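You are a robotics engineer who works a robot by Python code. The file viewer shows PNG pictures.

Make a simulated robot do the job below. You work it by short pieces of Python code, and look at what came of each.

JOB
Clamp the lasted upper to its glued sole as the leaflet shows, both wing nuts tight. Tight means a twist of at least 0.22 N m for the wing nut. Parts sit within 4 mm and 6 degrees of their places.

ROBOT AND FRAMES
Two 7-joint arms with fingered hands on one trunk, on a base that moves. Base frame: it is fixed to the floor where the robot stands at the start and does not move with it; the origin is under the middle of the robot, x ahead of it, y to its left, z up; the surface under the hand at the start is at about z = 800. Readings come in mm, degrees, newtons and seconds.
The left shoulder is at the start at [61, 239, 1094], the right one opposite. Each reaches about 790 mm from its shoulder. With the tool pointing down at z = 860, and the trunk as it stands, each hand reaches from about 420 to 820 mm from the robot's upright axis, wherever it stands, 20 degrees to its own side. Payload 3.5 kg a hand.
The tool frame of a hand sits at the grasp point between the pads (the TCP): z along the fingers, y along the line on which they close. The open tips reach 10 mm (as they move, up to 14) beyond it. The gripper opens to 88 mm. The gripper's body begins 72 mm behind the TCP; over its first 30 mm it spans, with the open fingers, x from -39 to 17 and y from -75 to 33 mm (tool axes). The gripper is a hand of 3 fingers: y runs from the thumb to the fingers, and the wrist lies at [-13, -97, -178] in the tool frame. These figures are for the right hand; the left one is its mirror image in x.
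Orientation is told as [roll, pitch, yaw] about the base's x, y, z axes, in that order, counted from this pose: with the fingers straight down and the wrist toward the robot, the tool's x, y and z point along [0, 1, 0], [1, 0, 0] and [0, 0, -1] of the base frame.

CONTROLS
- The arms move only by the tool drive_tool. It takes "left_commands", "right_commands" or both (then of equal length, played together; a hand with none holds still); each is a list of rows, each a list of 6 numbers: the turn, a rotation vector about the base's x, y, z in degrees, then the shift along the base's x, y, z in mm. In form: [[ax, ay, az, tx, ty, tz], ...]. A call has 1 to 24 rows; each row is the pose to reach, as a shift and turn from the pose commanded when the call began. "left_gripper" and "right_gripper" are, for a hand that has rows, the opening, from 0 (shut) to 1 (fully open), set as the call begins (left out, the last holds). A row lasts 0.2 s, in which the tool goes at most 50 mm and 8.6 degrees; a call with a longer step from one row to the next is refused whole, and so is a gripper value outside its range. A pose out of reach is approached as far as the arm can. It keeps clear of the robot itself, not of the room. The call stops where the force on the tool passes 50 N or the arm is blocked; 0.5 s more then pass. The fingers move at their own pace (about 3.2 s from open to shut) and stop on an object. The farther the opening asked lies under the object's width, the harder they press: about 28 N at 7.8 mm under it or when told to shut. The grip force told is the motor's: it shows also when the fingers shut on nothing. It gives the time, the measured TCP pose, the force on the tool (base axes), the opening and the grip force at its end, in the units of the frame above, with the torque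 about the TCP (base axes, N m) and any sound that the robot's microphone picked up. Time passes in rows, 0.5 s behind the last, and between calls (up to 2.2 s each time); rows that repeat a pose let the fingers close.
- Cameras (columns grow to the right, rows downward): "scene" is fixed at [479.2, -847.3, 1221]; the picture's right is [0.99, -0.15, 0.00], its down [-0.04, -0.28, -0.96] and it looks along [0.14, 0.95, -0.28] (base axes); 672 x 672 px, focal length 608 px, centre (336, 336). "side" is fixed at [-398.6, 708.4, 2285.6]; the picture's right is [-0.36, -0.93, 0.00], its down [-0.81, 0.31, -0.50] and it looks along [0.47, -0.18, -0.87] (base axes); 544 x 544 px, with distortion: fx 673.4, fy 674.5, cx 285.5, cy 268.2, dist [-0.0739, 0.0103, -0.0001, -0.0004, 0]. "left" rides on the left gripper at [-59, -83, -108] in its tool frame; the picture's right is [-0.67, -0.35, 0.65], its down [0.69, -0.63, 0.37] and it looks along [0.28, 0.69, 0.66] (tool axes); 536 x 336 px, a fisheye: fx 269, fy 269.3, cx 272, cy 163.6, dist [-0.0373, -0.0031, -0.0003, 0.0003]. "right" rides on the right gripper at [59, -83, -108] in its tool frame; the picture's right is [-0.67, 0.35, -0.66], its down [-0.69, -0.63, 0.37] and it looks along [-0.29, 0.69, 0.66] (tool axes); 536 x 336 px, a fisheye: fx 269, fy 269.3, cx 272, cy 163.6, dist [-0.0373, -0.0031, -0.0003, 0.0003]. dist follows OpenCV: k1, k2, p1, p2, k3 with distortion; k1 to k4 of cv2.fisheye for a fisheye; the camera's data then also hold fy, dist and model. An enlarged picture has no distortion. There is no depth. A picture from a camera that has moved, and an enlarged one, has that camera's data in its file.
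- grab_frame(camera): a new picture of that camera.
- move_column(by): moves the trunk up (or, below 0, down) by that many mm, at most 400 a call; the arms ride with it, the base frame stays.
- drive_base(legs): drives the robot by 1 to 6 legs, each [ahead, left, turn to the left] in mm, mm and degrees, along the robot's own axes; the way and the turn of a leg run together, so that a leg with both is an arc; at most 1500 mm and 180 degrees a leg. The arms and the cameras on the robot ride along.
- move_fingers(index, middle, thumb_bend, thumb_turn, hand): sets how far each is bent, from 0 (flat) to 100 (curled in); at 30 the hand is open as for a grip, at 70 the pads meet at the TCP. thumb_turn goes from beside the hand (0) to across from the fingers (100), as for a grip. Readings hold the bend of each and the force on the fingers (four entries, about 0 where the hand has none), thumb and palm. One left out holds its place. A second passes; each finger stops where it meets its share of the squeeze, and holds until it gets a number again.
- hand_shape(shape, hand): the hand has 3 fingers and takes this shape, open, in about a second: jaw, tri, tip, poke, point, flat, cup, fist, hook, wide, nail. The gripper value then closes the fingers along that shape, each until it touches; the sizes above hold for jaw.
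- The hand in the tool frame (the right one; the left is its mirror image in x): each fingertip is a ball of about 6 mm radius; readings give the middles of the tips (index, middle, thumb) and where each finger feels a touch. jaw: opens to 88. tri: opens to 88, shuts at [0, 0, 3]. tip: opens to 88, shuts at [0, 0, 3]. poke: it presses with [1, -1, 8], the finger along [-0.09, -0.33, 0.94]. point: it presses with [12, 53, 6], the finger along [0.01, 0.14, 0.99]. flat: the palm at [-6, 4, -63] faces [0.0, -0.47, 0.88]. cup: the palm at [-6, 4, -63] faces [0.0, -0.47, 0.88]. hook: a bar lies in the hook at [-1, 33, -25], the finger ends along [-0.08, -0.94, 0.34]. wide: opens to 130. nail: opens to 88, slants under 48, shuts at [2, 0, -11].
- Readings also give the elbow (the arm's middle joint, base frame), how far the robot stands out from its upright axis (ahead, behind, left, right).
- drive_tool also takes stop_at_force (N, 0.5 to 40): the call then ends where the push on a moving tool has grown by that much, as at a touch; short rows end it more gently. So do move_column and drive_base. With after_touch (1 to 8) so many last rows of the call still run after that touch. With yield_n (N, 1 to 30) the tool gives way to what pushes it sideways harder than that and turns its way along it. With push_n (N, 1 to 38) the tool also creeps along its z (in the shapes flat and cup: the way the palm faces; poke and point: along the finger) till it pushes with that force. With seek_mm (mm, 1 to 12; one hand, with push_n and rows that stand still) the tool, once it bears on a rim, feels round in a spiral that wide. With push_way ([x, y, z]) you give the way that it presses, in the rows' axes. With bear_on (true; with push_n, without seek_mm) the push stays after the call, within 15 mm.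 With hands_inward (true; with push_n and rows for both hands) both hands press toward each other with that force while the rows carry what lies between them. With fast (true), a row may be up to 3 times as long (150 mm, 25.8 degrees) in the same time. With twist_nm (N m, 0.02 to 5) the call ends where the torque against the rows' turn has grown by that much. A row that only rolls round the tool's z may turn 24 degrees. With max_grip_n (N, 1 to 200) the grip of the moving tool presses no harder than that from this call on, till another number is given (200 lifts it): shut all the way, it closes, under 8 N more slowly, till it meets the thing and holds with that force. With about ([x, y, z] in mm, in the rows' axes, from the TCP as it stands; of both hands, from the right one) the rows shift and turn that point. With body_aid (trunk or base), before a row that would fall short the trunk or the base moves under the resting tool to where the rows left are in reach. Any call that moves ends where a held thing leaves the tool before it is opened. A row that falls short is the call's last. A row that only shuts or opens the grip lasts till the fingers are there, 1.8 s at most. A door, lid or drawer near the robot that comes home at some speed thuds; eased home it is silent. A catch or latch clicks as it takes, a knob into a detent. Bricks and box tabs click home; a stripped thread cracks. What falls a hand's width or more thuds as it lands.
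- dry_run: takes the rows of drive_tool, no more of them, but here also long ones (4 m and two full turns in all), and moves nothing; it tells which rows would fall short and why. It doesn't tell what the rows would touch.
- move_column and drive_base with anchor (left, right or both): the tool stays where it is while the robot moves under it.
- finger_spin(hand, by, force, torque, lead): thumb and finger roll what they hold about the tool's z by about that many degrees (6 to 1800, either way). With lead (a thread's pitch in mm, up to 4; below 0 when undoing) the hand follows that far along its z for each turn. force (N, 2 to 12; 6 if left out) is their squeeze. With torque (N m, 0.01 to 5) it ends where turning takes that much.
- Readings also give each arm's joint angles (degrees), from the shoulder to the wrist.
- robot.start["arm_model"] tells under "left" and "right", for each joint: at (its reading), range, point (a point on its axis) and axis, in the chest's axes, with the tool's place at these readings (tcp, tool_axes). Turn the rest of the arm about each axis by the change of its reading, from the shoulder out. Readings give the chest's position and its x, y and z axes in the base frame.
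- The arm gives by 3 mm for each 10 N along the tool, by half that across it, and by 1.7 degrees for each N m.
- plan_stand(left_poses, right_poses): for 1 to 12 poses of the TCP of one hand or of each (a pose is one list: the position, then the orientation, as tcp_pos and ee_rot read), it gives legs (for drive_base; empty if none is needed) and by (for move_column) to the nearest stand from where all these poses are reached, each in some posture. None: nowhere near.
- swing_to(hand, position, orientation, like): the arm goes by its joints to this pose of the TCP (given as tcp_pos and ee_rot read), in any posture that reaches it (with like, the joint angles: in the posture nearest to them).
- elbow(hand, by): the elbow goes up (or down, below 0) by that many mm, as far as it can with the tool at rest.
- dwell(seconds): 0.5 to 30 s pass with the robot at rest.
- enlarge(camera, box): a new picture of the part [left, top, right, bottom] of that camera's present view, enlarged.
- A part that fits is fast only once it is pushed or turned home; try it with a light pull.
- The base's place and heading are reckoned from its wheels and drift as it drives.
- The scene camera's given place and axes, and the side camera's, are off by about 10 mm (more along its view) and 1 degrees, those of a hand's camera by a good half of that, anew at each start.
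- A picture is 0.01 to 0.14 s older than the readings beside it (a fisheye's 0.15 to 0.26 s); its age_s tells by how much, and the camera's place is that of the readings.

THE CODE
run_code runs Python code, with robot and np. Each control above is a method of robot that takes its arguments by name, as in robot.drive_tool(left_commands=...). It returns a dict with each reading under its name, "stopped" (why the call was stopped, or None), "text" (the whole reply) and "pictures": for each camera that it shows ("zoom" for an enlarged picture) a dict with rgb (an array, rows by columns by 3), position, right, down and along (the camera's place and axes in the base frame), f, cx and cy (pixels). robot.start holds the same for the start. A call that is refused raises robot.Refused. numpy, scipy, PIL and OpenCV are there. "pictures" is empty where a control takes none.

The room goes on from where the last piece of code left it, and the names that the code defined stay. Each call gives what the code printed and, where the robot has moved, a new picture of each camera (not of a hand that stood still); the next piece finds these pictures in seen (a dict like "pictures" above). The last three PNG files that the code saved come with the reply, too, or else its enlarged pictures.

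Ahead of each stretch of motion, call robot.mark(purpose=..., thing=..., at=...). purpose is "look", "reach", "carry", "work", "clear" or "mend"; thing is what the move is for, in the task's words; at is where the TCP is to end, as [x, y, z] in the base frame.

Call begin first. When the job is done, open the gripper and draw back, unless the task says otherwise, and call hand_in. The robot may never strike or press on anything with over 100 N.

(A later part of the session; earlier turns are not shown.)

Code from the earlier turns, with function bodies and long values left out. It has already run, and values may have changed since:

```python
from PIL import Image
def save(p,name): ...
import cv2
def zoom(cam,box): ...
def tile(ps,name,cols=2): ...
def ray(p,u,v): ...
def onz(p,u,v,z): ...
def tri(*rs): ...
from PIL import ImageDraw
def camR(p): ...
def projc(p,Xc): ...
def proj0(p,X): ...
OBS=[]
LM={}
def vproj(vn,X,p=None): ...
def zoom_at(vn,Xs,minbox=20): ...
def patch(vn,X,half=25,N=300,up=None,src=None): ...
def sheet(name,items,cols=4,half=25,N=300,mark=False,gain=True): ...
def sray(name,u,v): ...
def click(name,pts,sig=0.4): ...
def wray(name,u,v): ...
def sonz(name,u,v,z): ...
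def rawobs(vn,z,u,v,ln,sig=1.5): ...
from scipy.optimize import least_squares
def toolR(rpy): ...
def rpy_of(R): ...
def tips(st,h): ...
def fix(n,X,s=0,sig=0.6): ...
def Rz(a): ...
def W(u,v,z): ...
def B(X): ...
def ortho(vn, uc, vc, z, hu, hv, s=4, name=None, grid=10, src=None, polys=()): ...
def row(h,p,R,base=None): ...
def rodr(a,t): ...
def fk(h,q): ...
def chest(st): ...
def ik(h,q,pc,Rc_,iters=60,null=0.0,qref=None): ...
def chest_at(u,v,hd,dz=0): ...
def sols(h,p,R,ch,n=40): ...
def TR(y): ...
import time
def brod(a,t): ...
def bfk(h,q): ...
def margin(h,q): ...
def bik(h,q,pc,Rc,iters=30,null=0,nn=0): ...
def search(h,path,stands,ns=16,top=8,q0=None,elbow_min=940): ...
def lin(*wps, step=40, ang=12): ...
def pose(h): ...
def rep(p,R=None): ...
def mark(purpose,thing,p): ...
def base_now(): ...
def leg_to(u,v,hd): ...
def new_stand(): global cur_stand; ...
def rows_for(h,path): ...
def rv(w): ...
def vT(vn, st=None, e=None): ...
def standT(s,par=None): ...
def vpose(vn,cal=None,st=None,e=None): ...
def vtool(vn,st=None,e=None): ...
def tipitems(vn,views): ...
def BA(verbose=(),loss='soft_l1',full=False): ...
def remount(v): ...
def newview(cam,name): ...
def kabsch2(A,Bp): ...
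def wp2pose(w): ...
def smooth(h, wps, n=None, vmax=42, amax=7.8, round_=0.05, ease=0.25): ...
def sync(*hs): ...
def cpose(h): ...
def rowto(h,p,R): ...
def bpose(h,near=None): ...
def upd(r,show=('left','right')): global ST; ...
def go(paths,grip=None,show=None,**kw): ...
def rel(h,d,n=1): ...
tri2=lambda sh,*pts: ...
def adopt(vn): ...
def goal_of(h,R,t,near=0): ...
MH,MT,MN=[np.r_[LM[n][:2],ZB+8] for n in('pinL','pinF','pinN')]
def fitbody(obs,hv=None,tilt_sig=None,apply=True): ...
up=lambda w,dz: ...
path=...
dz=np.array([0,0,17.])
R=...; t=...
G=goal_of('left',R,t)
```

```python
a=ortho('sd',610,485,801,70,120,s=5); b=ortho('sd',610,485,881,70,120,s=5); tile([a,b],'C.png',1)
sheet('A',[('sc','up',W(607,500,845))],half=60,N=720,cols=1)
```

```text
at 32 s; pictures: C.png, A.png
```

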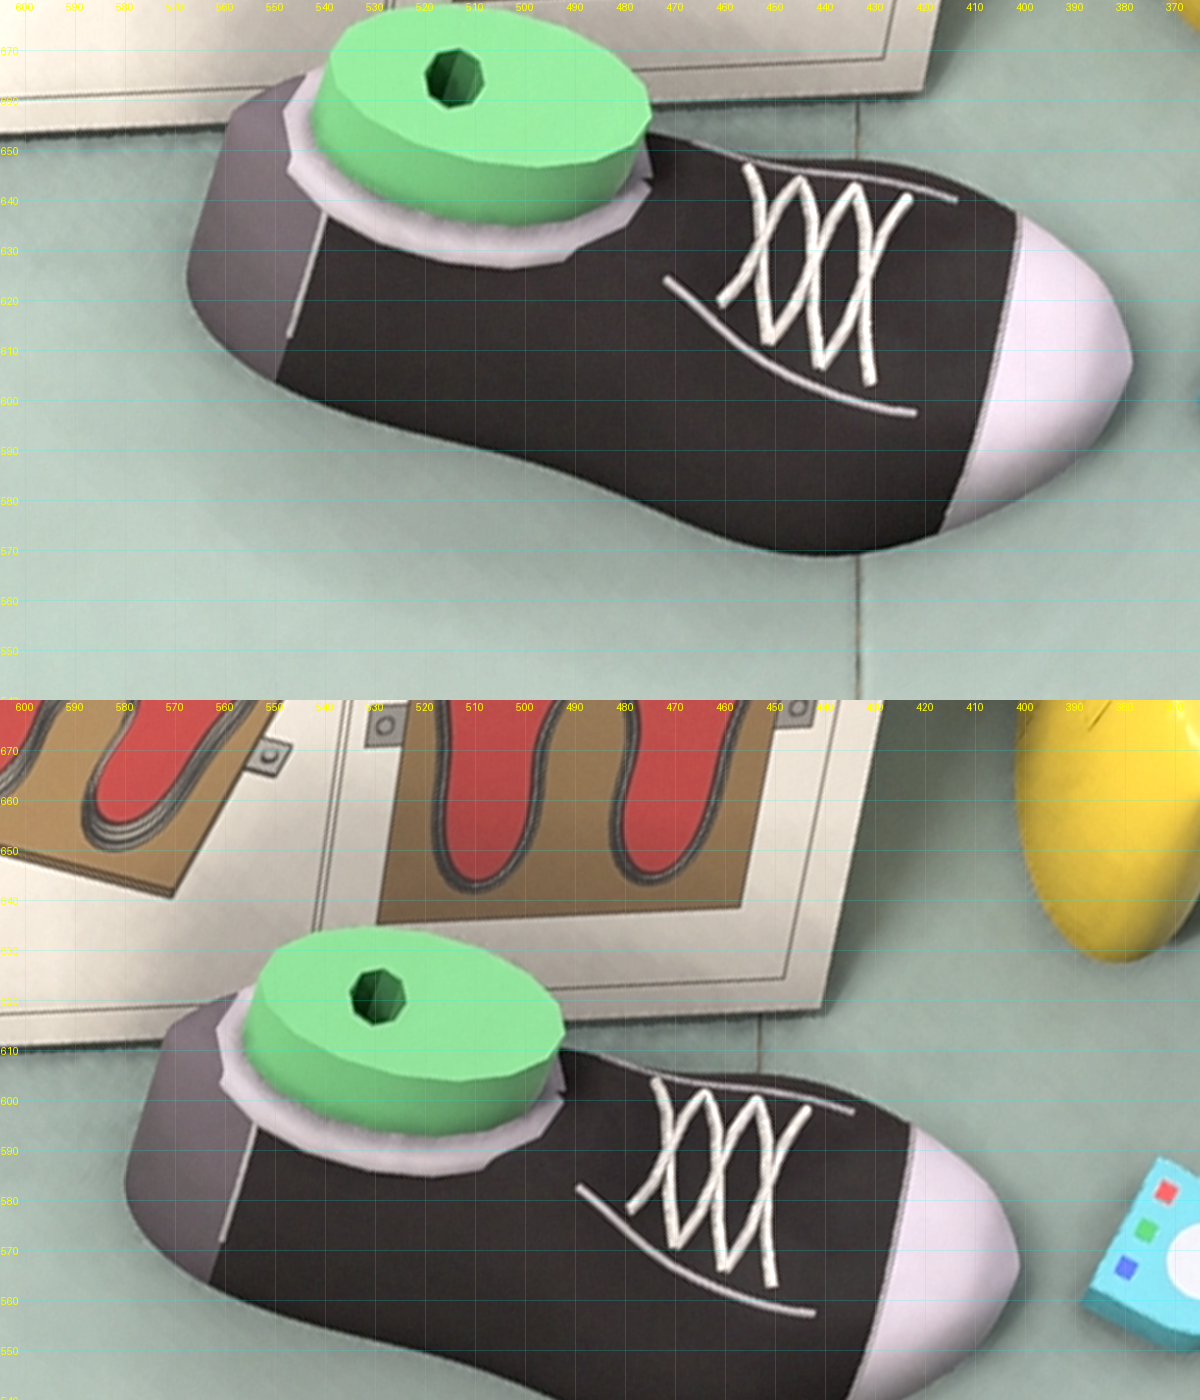

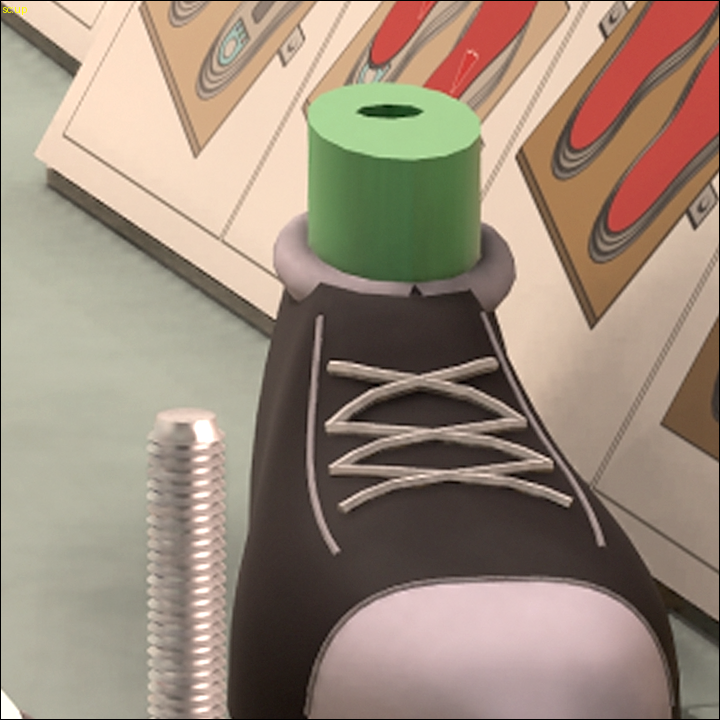

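```python
import io,contextlib
stands=[(u,v,hd) for u in(40,70,100) for v in(-220,-170,-120,-70,-20) for hd in(0,10,20)]
qn=[115,45,-102,80,-128,65,-115]
tasks={'sole':('right',lin((765,-392,950,0),(765,-392,820,0),(700,-350,1000,0),(560,-150,1050,0),(418,70,1040,0),(418,70,845,0)),0),
'upper':('left',lin((418,250,1060,0),(418,80,1060,0),(418,80,862,0)),0),
'pin':('right',lin((612,-182,950,-20),(612,-182,845,-20),(560,-100,1050,-20),(418,122,1050,-20),(418,122,940,-20)),0),
'beamR':('right',lin((612,85,897,0),(600,85,1080,0),(480,60,1090,-90),(418,50,1080,-180),(418,50,965,-180)),170),
'beamL':('left',lin((612,85,897,0),(600,85,1080,0),(480,60,1090,90),(418,50,1080,180),(418,50,965,180)),170),
'nut':('right',lin((832,-260,900,-10),(832,-260,810,-10)),0)}
res={}
for k,(h,pa,dz) in tasks.items():
    with contextlib.redirect_stdout(io.StringIO()): o=search(h,pa,[s+(dz,) for s in stands],q0=qn,ns=8)
    res[k]={x[0][:3]:x for x in o}
print(list(tasks))
for s in stands: print(s,[round(res[k][s][1]) if s in res[k] else None for k in tasks])
sheet('A',[('sc','nutR'),('r7','nutR'),('sd','nutL',W(532,693,811))],half=25,N=400,cols=3)
tile([ortho('sd',760,-250,801,140,140,s=2.5,grid=20),ortho('r7',760,-250,801,140,140,s=2.5,grid=20)],'B.png')
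```

```text
['sole', 'upper', 'pin', 'beamR', 'beamL', 'nut']
(40, -220, 0) [None, None, None, None, 11, None]
(40, -220, 10) [12, None, None, None, 19, None]
(40, -220, 20) [25, None, None, None, 33, 43]
(40, -170, 0) [None, None, None, None, 6, None]
(40, -170, 10) [22, None, None, None, 15, 21]
(40, -170, 20) [23, 4, 19, 13, 27, 42]
(40, -120, 0) [11, None, None, None, 4, None]
(40, -120, 10) [18, None, None, 13, 14, 28]
(40, -120, 20) [17, 5, 14, 28, 25, 40]
(40, -70, 0) [1, None, None, 9, 6, None]
(40, -70, 10) [9, None, 16, 28, 15, 26]
(40, -70, 20) [10, 6, 10, 24, 26, 36]
(40, -20, 0) [None, None, 18, 24, 9, None]
(40, -20, 10) [None, 3, 13, 25, 18, 20]
(40, -20, 20) [None, 9, 7, 19, 27, 30]
(70, -220, 0) [None, None, None, None, 5, None]
(70, -220, 10) [None, None, None, None, 11, 38]
(70, -220, 20) [22, None, None, None, 22, 36]
(70, -170, 0) [None, None, None, None, 0, None]
(70, -170, 10) [20, None, None, None, 8, 41]
(70, -170, 20) [17, 1, None, 20, 18, 35]
(70, -120, 0) [None, None, None, None, None, 9]
(70, -120, 10) [21, None, None, 16, 7, 40]
(70, -120, 20) [12, 1, 12, 28, 17, 35]
(70, -70, 0) [11, None, None, 14, 0, 22]
(70, -70, 10) [15, None, None, 27, 9, 36]
(70, -70, 20) [6, 2, 7, 23, 18, 37]
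(70, -20, 0) [None, None, None, 26, 4, 18]
(70, -20, 10) [4, None, 10, 22, 12, 31]
(70, -20, 20) [1, 6, 4, 17, 21, 37]
(100, -220, 0) [None, None, None, None, 0, 20]
(100, -220, 10) [None, None, None, None, 5, 39]
(100, -220, 20) [17, None, None, None, 14, 30]
(100, -170, 0) [None, None, None, None, None, 37]
(100, -170, 10) [17, None, None, None, 1, 36]
(100, -170, 20) [12, None, None, 21, 10, 29]
(100, -120, 0) [None, None, None, None, None, 37]
(100, -120, 10) [15, None, None, 18, 1, 36]
(100, -120, 20) [6, None, None, 26, 9, 29]
(100, -70, 0) [18, None, None, 16, None, 35]
(100, -70, 10) [10, None, None, 25, 3, 37]
(100, -70, 20) [1, None, 4, 22, 11, 30]
(100, -20, 0) [7, None, None, 25, None, 31]
(100, -20, 10) [4, None, 6, 21, 7, 39]
(100, -20, 20) [None, 2, None, 16, 15, 34]
at 32 s; pictures: A.png, B.png
```

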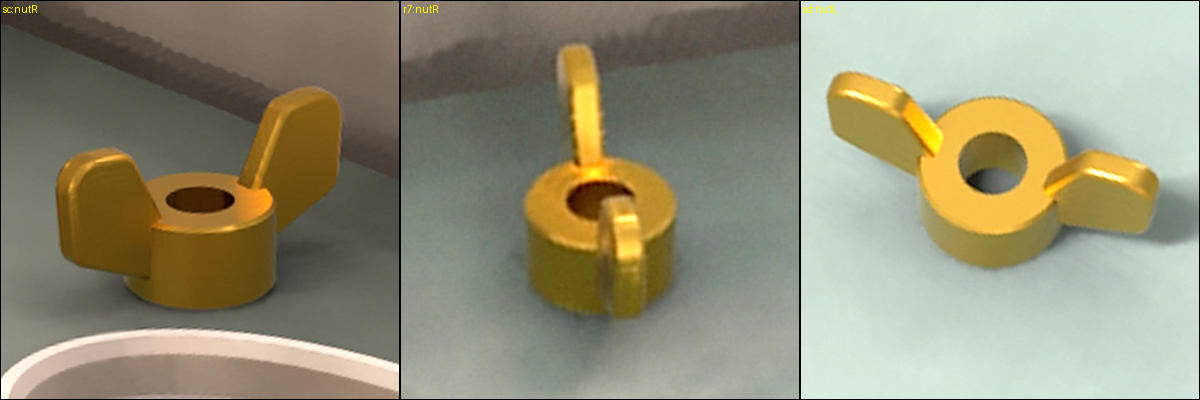

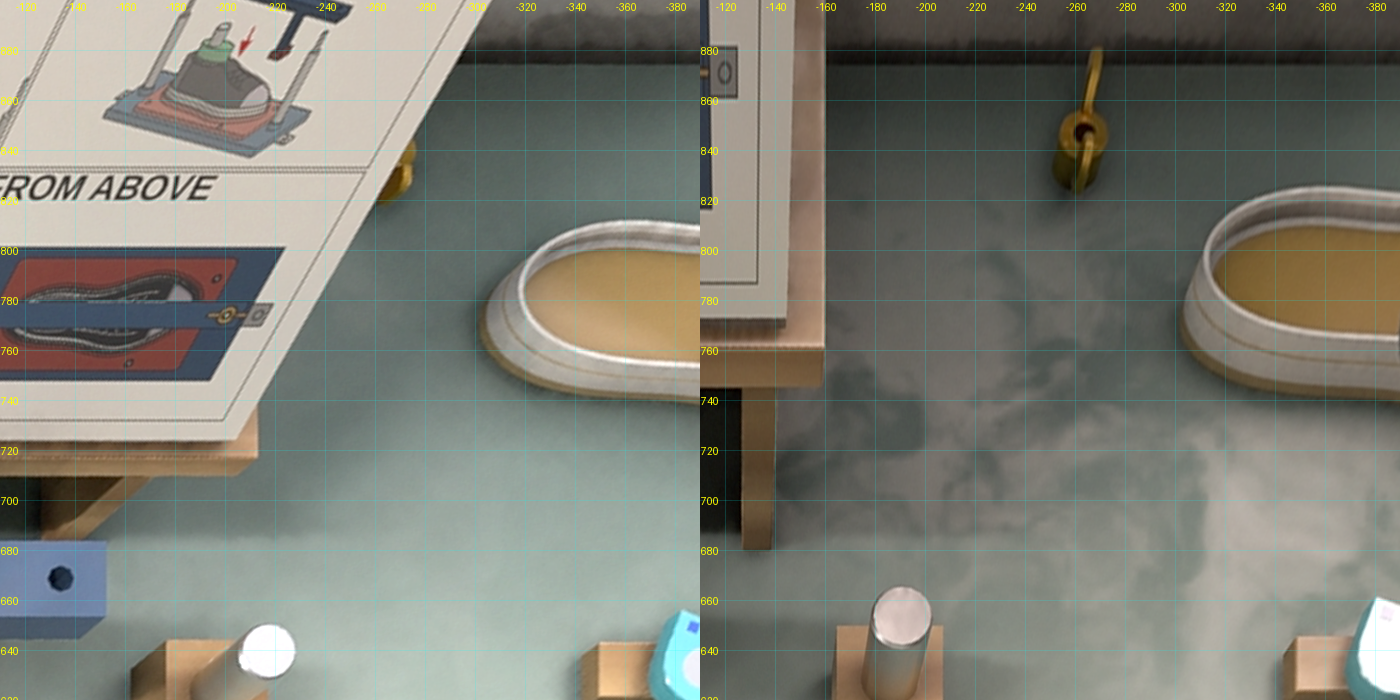

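```python
stands=[(u,v,hd) for u in(-20,0,20) for v in(-160,-130,-100) for hd in(15,20,25,30)]
res={}
for k,(h,pa,dz) in tasks.items():
    with contextlib.redirect_stdout(io.StringIO()): o=search(h,pa,[s+(dz,) for s in stands],q0=qn,ns=8)
    res[k]={x[0][:3]:x for x in o}
print(list(tasks))
for s in stands: print(s,[round(res[k][s][1]) if s in res[k] else None for k in tasks])
z=zoom('scene',[380,220,640,480]); im=Image.fromarray(np.asarray(z['rgb']).astype('uint8')).resize((1008,1008)); dr=ImageDraw.Draw(im)
for zz in range(800,1101,25):
    uv=vproj('sc',[W(874,-230,zz),W(874,-260,zz)],z)*1.5; dr.line([tuple(uv[0]),tuple(uv[1])],fill=(0,255,0)); dr.text(tuple(uv[1]),str(zz),fill=(0,255,0))
im.save('A.png')
z=zoom('side',[330,0,490,160]); im=Image.fromarray(np.asarray(z['rgb']).astype('uint8')).resize((816,816)); dr=ImageDraw.Draw(im)
for zz in range(800,1101,25):
    uv=vproj('sd',[W(874,-330,zz),W(874,-360,zz)],z)*1.5; dr.line([tuple(uv[0]),tuple(uv[1])],fill=(0,255,0)); dr.text(tuple(uv[1]),str(zz),fill=(0,255,0))
im.save('B.png')
```

```text
['sole', 'upper', 'pin', 'beamR', 'beamL', 'nut']
(-20, -160, 15) [11, 5, 21, None, 32, None]
(-20, -160, 20) [14, 5, 22, None, 28, None]
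(-20, -160, 25) [15, 4, 19, 11, 10, 23]
(-20, -160, 30) [16, 3, 16, 22, None, 30]
(-20, -130, 15) [6, 11, 23, None, 31, None]
(-20, -130, 20) [9, 12, 20, 14, 29, None]
(-20, -130, 25) [10, 11, 17, 23, 15, 23]
(-20, -130, 30) [10, 9, 14, 27, None, 28]
(-20, -100, 15) [0, 10, 21, 15, 31, None]
(-20, -100, 20) [3, 14, 18, 24, 28, None]
(-20, -100, 25) [4, 17, 15, 28, 17, 20]
(-20, -100, 30) [4, 15, 13, 27, None, 25]
(0, -160, 15) [17, 5, 20, None, 33, None]
(0, -160, 20) [19, 6, 21, None, 33, 26]
(0, -160, 25) [20, 6, 18, 18, 27, 33]
(0, -160, 30) [17, 4, 15, 25, 7, 37]
(0, -130, 15) [12, 8, 21, None, 32, None]
(0, -130, 20) [14, 11, 18, 20, 32, 26]
(0, -130, 25) [14, 12, 15, 26, 30, 31]
(0, -130, 30) [14, 11, 12, 28, 12, 35]
(0, -100, 15) [6, 7, 19, 21, 31, None]
(0, -100, 20) [8, 11, 16, 27, 31, 24]
(0, -100, 25) [9, 14, 13, 28, 27, 29]
(0, -100, 30) [8, 17, 10, 25, 14, 32]
(20, -160, 15) [22, 5, 20, None, 26, 26]
(20, -160, 20) [23, 6, 19, 11, 34, 35]
(20, -160, 25) [21, 6, 16, 22, 33, 40]
(20, -160, 30) [16, 5, 13, 27, 27, 41]
(20, -130, 15) [17, 5, 19, 15, 25, 27]
(20, -130, 20) [18, 8, 16, 24, 32, 34]
(20, -130, 25) [17, 11, 13, 28, 32, 38]
(20, -130, 30) [13, 12, 10, 27, 27, 41]
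(20, -100, 15) [12, 5, 17, 25, 25, 26]
(20, -100, 20) [13, 8, 14, 29, 31, 32]
(20, -100, 25) [13, 11, 11, 26, 30, 36]
(20, -100, 30) [9, 15, 8, 23, 22, 38]
at 32 s; pictures: A.png, B.png
```

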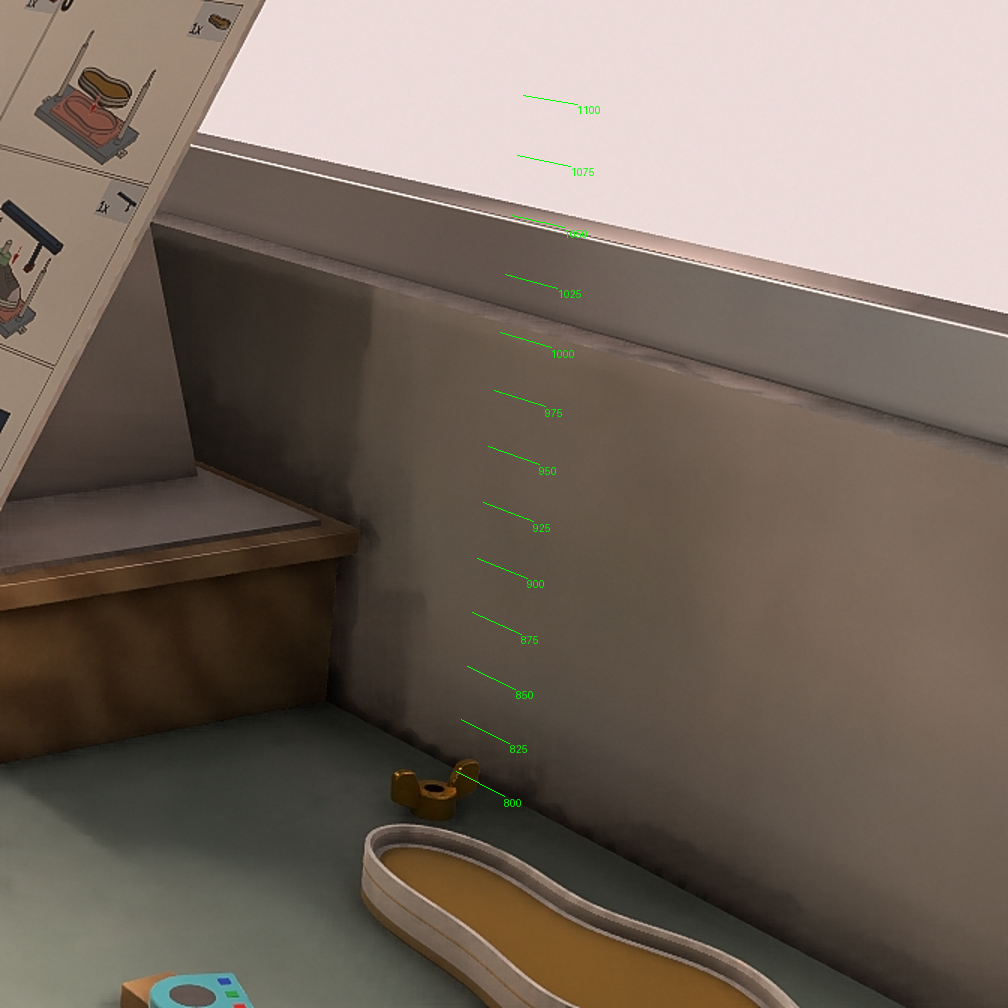

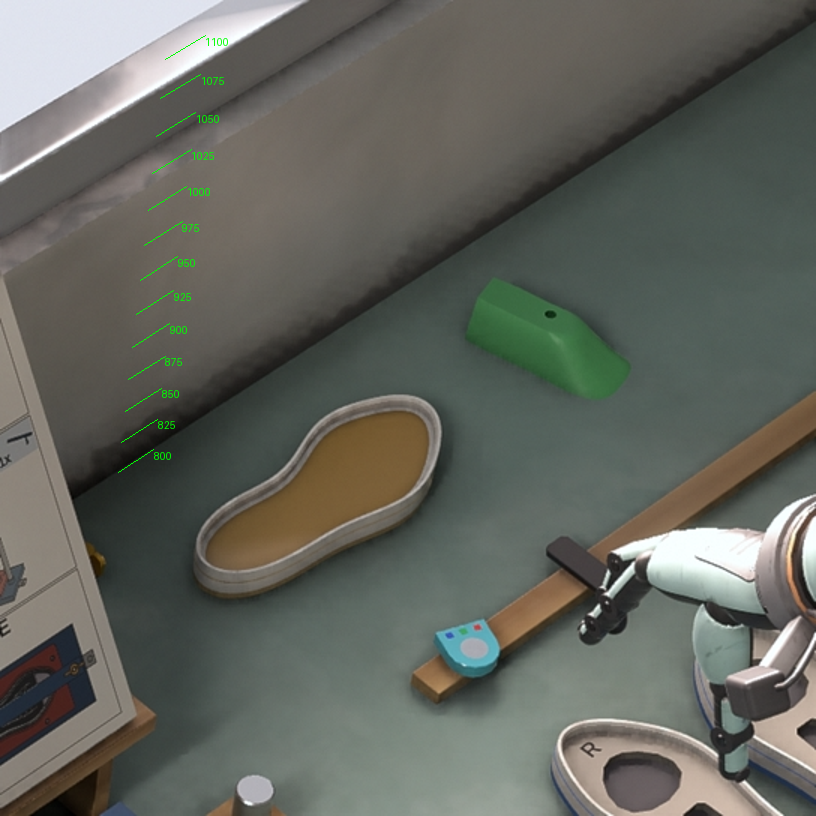

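```python
mark('clear','red sole pad',W(414,78,900))
r=go({'left':rel('left',(0,0,0.5),1)},grip={'left':76/88},show=())
mark('reach','lasted upper',W(612,487,827))
w=bpose('left')
path=smooth('left',[(w[0],w[1],900,0),(470,110,1020,0),(560,300,1030,-3),(605,470,985,-9),(610,487,935,-9)])
print(len(path),robot.dry_run(left_commands=rows_for('left',path+[wp2pose((612,487,827,-9))]))['text'])
```

```text
t 34.1 stopped None {}
18 every row is in reach
left fingertips at the last pose, as now bent (base frame): [[459.0, 663.0, 825.0], [457.0, 677.0, 825.0], [371.0, 652.0, 826.0]]
at 34 s; pictures: scene, left, side
```

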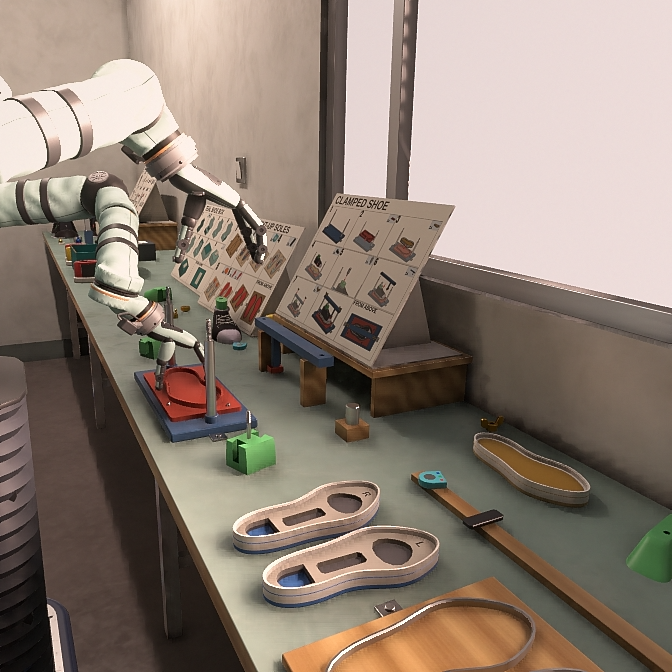

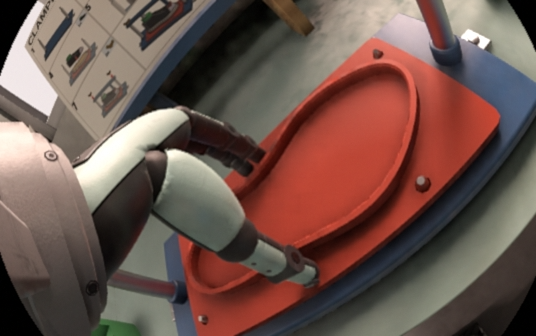

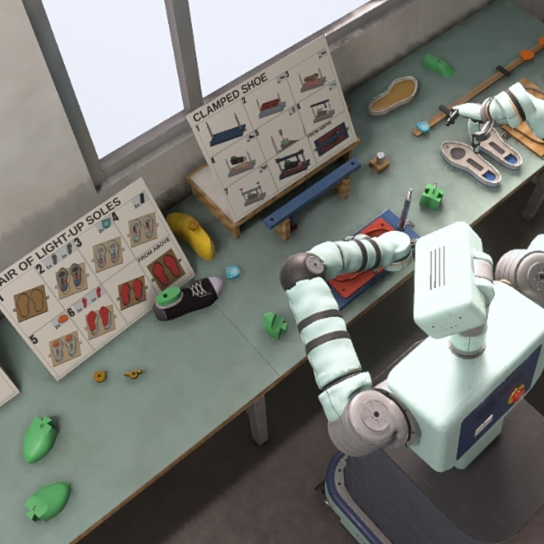

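```python
Z={}
Z['up_sd']=zoom_at('sd',[W(u,v,z) for u in(560,660) for v in(370,580) for z in(800,885)])
Z['up_sc']=zoom_at('sc',[W(u,v,z) for u in(560,660) for v in(370,580) for z in(800,885)])
Z['sole_sd']=zoom_at('sd',[W(u,v,z) for u in(720,820) for v in(-290,-505) for z in(800,826)])
Z['sole_sc']=zoom_at('sc',[W(u,v,z) for u in(720,820) for v in(-290,-505) for z in(800,826)])
LM['uh']=W(621,529.5,880.5); LM['ux1']=W(613,462,845); LM['ux3']=W(609,441,837); LM['uc']=W(614,492,880.5)
sheet('A',[(v,n) for v in('sd','sc') for n in('uh','uc','ux1','ux3')],half=20,mark=True)
r=go({'left':path},grip={'left':0.86})
newview('left','l8')
sheet('B',[('l8',n) for n in('uh','uc','ux1','ux3','beamL','lfBL','lfTL')],half=20,mark=True)
```

```text
t 38.7 stopped None {}
left B [606.94 487.25 936.1 ] rpy [ 0.1 -0.  -9. ] cmd [610. 487. 935.  -9.   0.   0.] F [0.19 0.25 0.4 ] M [0.   0.01 0.03] open 75.6 grip 0.0 
   q [ 103.   70.  -94.   88. -112.   54. -155.] el [ 264.  658. 1173.] tips [[-4.8, 44.6, 2.6], [8.6, 44.6, 2.8], [-0.6, -44.1, 2.0]] ff [0.1, 0.0, 0.1, 0.0, 0.0, 0.0]
at 39 s; pictures: scene, left, side, A.png, B.png
```

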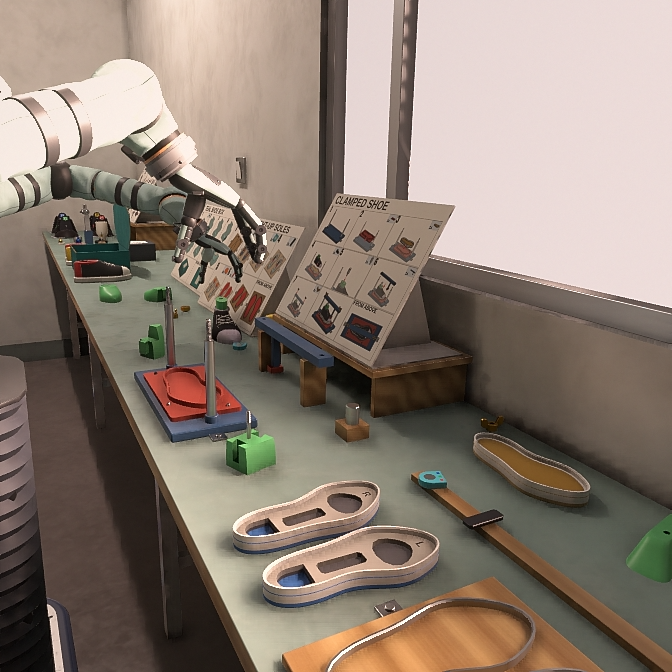

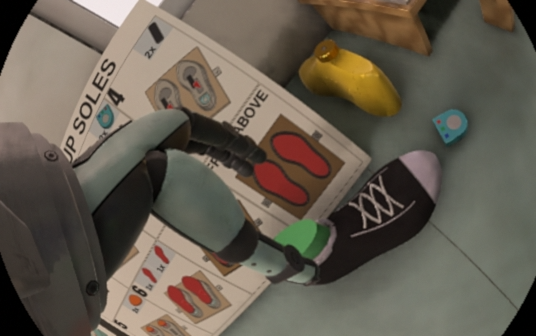

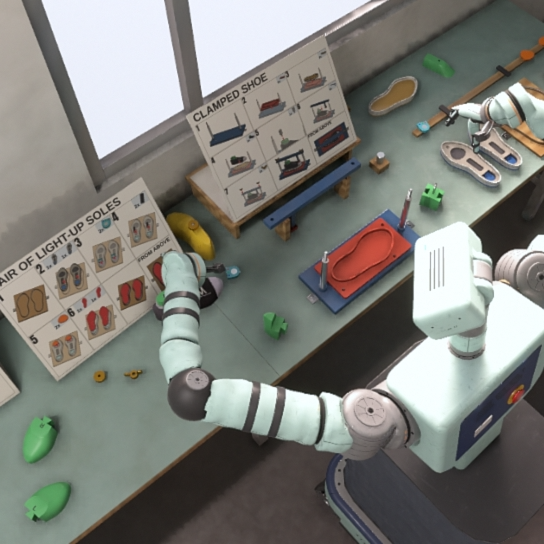

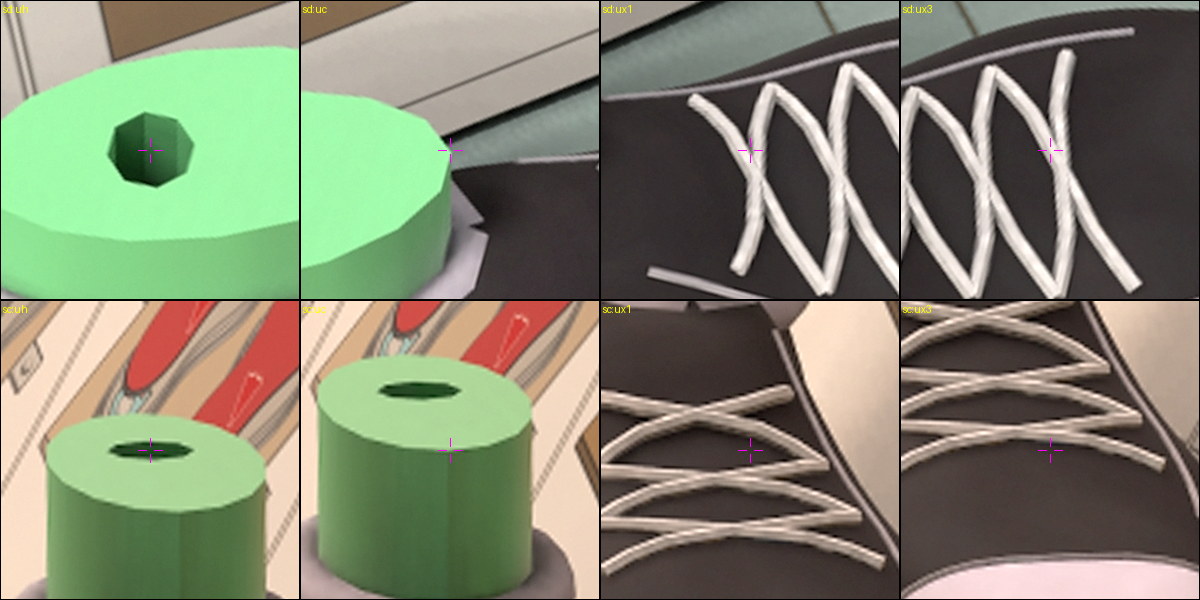

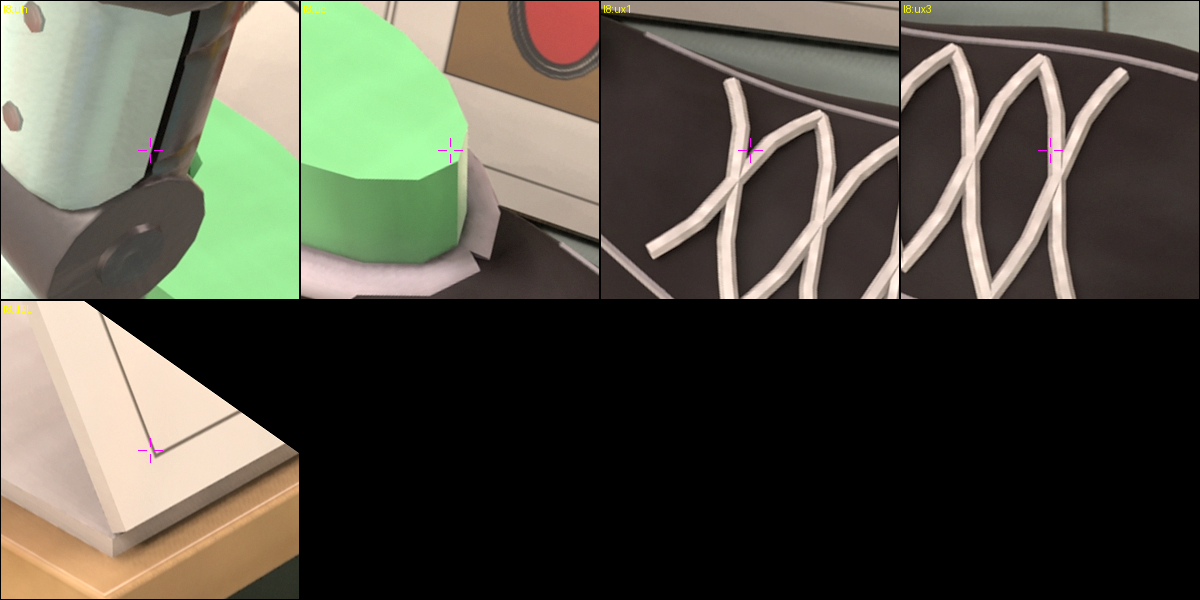

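```python
click('A',[(151,150),(451,154),(757,176),(1061,165),(151,450),(450,450),(695,413),(1025,429),(692,97,'ua'),(791,390,'ua'),(1067,50,'ub'),(1163,464,'ub'),(738,273,'ud'),(1136,288,'ue'),(603,568,'ue')],0.35)
click('B',[(468,125),(735,180),(1058,178),(156,456),(730,79,'ua'),(1125,72,'ub'),(651,252,'ud')],0.3)
t0=time.time(); BA(['uh','uc','ux1','ux3','ua','ub','ud','ue','lfBL','lfTL','postL','postR','pinL']); print(time.time()-t0); adopt('l8')
ZB=LM['pinL'][2]-12; ZT=LM['phH'][2]-8; print(ZB,ZT)
Z['pad_sd']=zoom_at('sd',[W(u,v,825) for u in(355,480) for v in(-55,190)])
a=ortho('sd',418,68,ZB+16,60,120,s=5,src=Z['pad_sd'],grid=0); b=ortho('sd',770,-398,ZT+22,60,120,s=5,src=Z['sole_sd'],grid=0); c=ortho('sc',770,-398,ZT+22,60,120,s=5,src=Z['sole_sc'],grid=0); tile([a,b,c],'A.png',1)
OA,OB,OC=a,b,c
OU=ortho('sd',610,475,ZT,60,120,s=5,src=Z['up_sd'],grid=0); OU2=ortho('l8',610,475,ZT,60,120,s=5,grid=0); tile([OU,OU2],'B.png',1)
```

```text
cost 82.4 obs 121 bad [('sc', 'L1m', 1.3), ('sd', 'L1i', 1.4), ('sc', 'l2t', 1.8), ('sd', 'uc', 1.2), ('sc', 'ux3', 0.9), ('l8', 'uc', 3.7)]
stand 1 [-0.59  3.58] -0.35
l4 err [ 0.01 -0.    0.01] [-0.84  0.53  1.8 ]
l8 err [-0.07 -0.09  0.04] [-0.14  0.94  0.5 ]
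uh [621.   529.31 880.32] sd:0.1 sc:0.1
uc [614.43 491.76 880.76] sd:1.2 sc:0.7 l8:3.7
ux1 [605.98 463.88 850.01] sd:0.2 sc:0.1 l8:0.1
ux3 [604.64 441.19 839.65] sd:0.2 sc:0.9 l8:0.7
ua [620.14 467.25 851.22] sd:0.0 sc:0.2 l8:0.2
ub [621.94 432.01 836.12] sd:0.4 sc:0.1 l8:0.2
ud [593.82 472.2  849.92] sd:0.0 l8:0.0
ue [585.56 439.49 836.17] sd:0.2 sc:0.2
lfBL [672.6  271.02 901.81] l0:0.1 r0:3.0 r1:0.1 sc:0.1 sd:0.0 l8:0.2
lfTL [ 804.07  270.9  1128.94] l0:1.0 r1:0.1 sc:0.1 sd:0.0
postL [418.09 205.98 985.13] sc:0.1 sd:0.1 l0:0.1
postR [417.87 -70.16 985.15] sc:0.1 sd:0.0 l0:0.1 r0:0.1 r2:0.0
pinL [379.82 173.06 828.66] sc:0.0 sd:0.1 l0:0.1 r1:0.1
0.3492710590362549
left true [606.75 488.5  936.6 ] [ 0.04 -0.1  -8.95] minus cmd [-3.2   1.18  1.6 ]
816.6579963625347 800.5086099404011
at 39 s; pictures: A.png, B.png
```

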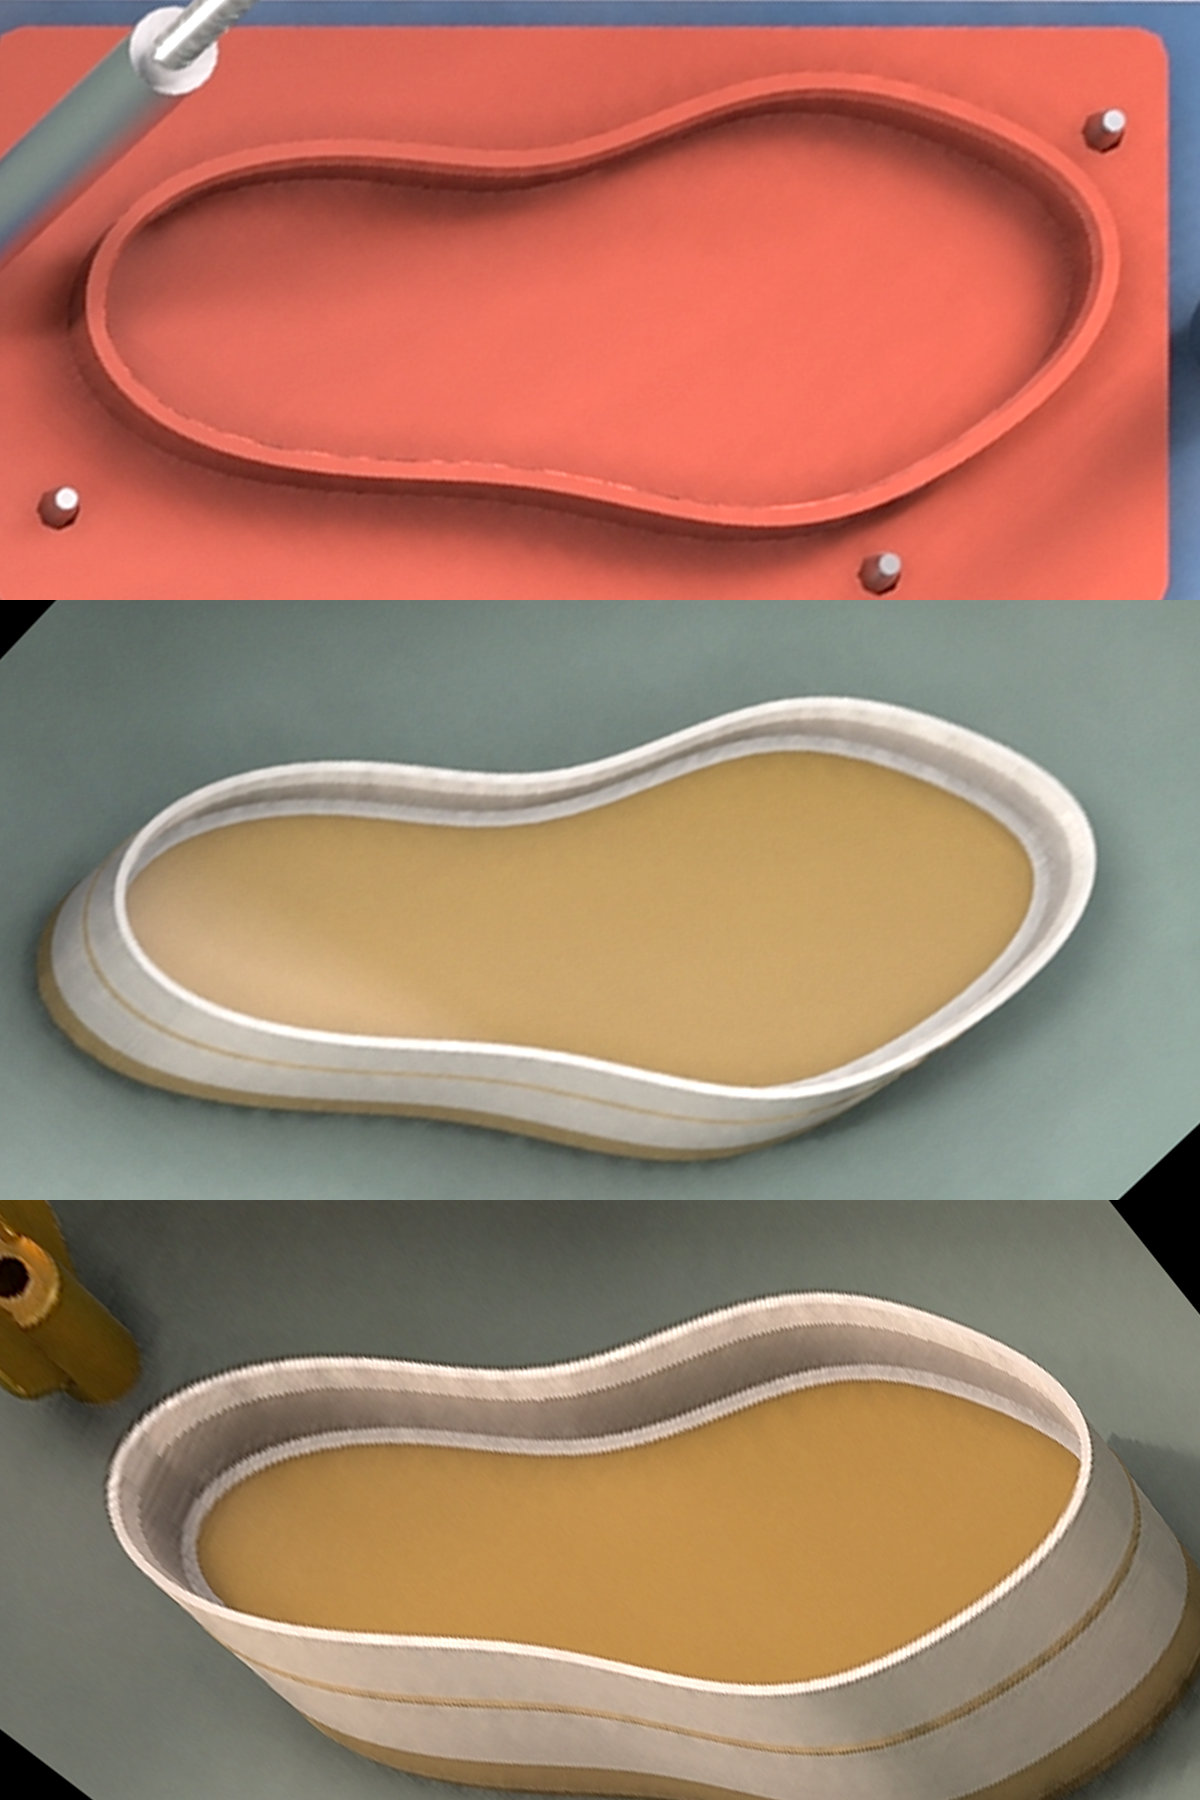

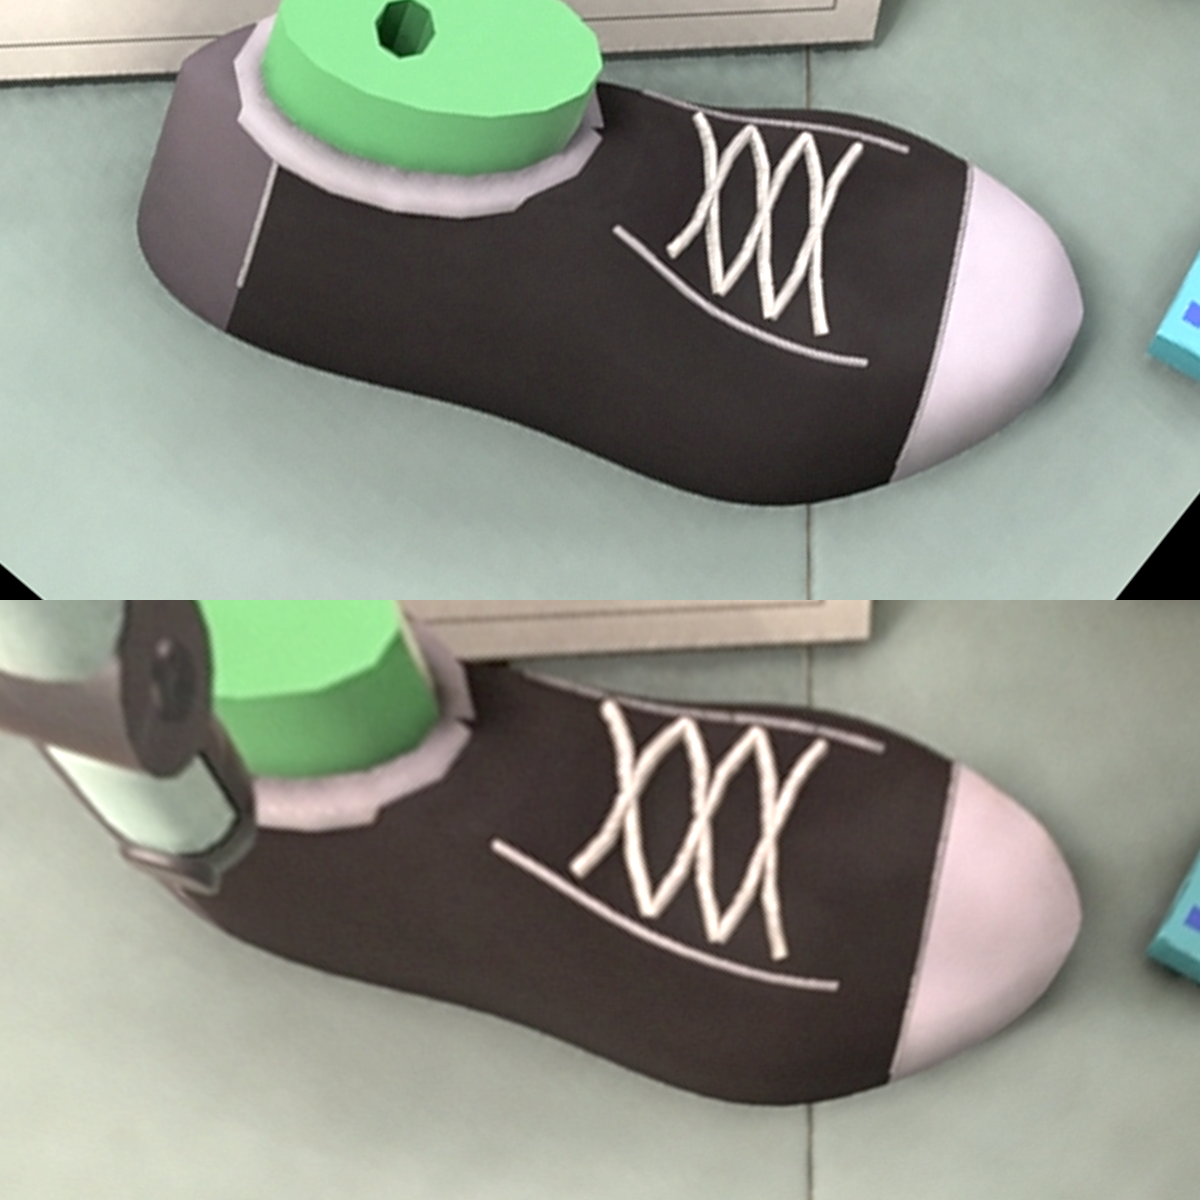

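```python
OBS[:]=[o for o in OBS if o['lm']!='uc' and not(o['lm']=='lfBL' and o['view']=='r0')]
BA(['uh','ua','ub']); adopt('l8')
from scipy.interpolate import splprep,splev
from scipy.spatial import cKDTree
def px2(pts,u0,v0): p=np.array(pts,float); return np.c_[u0-p[:,1]/5,v0-p[:,0]/5]
def closed(P,s=1.0,n=2000):
    tck,_=splprep(np.r_[P,P[:1]].T,per=1,s=s); t=np.linspace(0,1,n,endpoint=False); C_=np.array(splev(t,tck)).T; D=np.array(splev(t,tck,der=1)).T
    N=np.c_[D[:,1],-D[:,0]]; N/=np.linalg.norm(N,axis=1)[:,None]
    if ((C_-C_.mean(0))*N).sum()<0: N=-N
    return C_,N
padP=px2([(86,305),(92,265),(110,228),(150,192),(200,165),(260,148),(330,141),(400,143),(470,149),(510,150),(570,144),(640,122),(700,97),(760,78),(815,71),(880,77),(950,97),(1020,130),(1080,175),(1110,215),(1119,255),(1110,305),(1080,355),(1030,410),(960,463),(900,500),(830,521),(770,527),(700,522),(620,504),(540,488),(460,481),(380,478),(300,470),(220,449),(160,418),(115,378),(92,340)],478,188)
soleP=px2([(115,897),(121,862),(140,828),(180,798),(230,776),(290,763),(350,760),(420,765),(490,773),(530,773),(590,763),(650,741),(710,717),(770,701),(825,696),(890,704),(960,729),(1020,762),(1070,802),(1092,835),(1096,865),(1085,910),(1055,958),(1000,1012),(930,1056),(870,1084),(810,1098),(765,1100),(700,1092),(620,1073),(540,1057),(460,1050),(380,1046),(300,1039),(230,1021),(170,990),(132,952)],950,-278)
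upP=px2([(137,232),(143,262),(165,292),(200,317),(228,331),(280,356),(350,378),(420,395),(490,414),(560,441),(630,471),(700,496),(770,506),(830,499),(890,482),(960,450),(1020,412),(1060,372),(1078,340),(1083,312)],670,595)
PC,PN=closed(padP); tree=cKDTree(PC)
def match(P,a0,c,cg):
    def f(x):
        Q=(P-c)@Rz(x[0])[:2,:2].T+x[1:3]; i=tree.query(Q)[1]; return ((Q-PC[i])*PN[i]).sum(1)+x[3]
    s=least_squares(f,[a0,*cg,4],diff_step=1e-4); print('turn',s.x[0].round(2),'ref point',c,'->',s.x[1:3],'inset',s.x[3].round(2),'rms',s.fun.std().round(2)); return s.x
xs=match(soleP,0.5,np.array([770,-398.]),(418,68)); xu=match(upP,9,B(LM['uh'])[:2],(418,122))
def xform(x,c,dz):
    R=Rz(x[0]); return R,W(x[1],x[2],dz)-R@W(c[0],c[1],0)
Ru,tu=xform(xu,B(LM['uh']),ZB+8+13-ZT)
MU={n:Ru@LM[n]+tu for n in('uh','ux1','ux3','ua','ub','ud','ue')}
for n in MU: print(n,B(MU[n]))
for v in(95,85,80,75,70,65,60):
    k=np.abs(PC[:,1]-v)<0.3; print(v,PC[k,0].min().round(1),PC[k,0].max().round(1))
m=cv2.moments((PC-PN*xs[3]).astype('float32')); print('sole centroid',m['m10']/m['m00'],m['m01']/m['m00'],PC[:,1].min(),PC[:,1].max())
```

```text
cost 43.1 obs 117 bad [('sc', 'L1m', 1.4), ('sd', 'L1i', 1.4), ('sc', 'l2t', 1.9)]
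stand 1 [-0.56  3.67] -0.36
l4 err [0.01 0.   0.02] [-0.86  0.56  1.77]
l8 err [-0.01 -0.02 -0.  ] [0.1  0.85 0.98]
uh [621.07 529.31 880.24] sd:0.0 sc:0.0
ua [620.35 467.26 851.22] sd:0.1 sc:0.0 l8:0.1
ub [622.11 432.   836.09] sd:0.3 sc:0.2 l8:0.1
left true [607.09 488.37 937.08] [ 0.09 -0.02 -9.  ] minus cmd [ 0.23 -0.09  0.48]
turn 0.63 ref point [ 770. -398.] -> [417.48  68.54] inset 5.03 rms 0.39
turn 10.63 ref point [621.07 529.31] -> [415.33 122.51] inset 7.22 rms 0.41
uh [415.33 122.51 917.39]
ux1 [412.78  55.48 887.13]
ux3 [415.63  32.9  876.74]
ua [426.07  61.39 888.37]
ub [434.31  27.05 873.24]
ud [399.33  61.43 887.1 ]
ue [397.07  27.68 873.24]
95 381.8 448.4
85 380.9 448.1
80 380.2 448.4
75 379.4 449.0
70 378.4 450.2
65 377.4 451.7
60 376.3 453.7
sole centroid 417.5090537073675 62.661859227550146 -35.561935532884554 170.89674921874405
at 39 s; pictures: none, as the robot has not moved
```

```python
gu=B(Ru.T@(W(414.4,82,0)-tu)); gu[2]=ZT+25; print(gu)
mark('reach','lasted upper',W(*gu))
r=go({'left':smooth('left',[(gu[0],gu[1],890,-10.6),(*gu,-10.6)],n=7)},grip={'left':67/88})
newview('left','l9')
sheet('A',[('sc','up',W(*gu)+[0,0,20])],half=70,N=700,cols=1)
```

```text
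[612.68 489.67 825.51]
t 40.5 stopped None {}
left B [614.03 490.33 821.5 ] rpy [  0.    0.  -10.5] cmd [612.68 489.67 825.51 -10.6    0.     0.  ] F [ 0.23  0.66 -1.1 ] M [ 0.06 -0.02  0.  ] open 67.4 grip 0.1 
   q [  90.   63.  -94.   82. -119.   41. -148.] el [ 284.  652. 1117.] tips [[-5.0, 39.2, 3.9], [9.0, 39.5, 3.5], [0.3, -39.9, 3.4]] ff [0.1, 0.0, 0.0, 0.1, 0.0, 0.1]
at 41 s; pictures: scene, left, side, A.png
```

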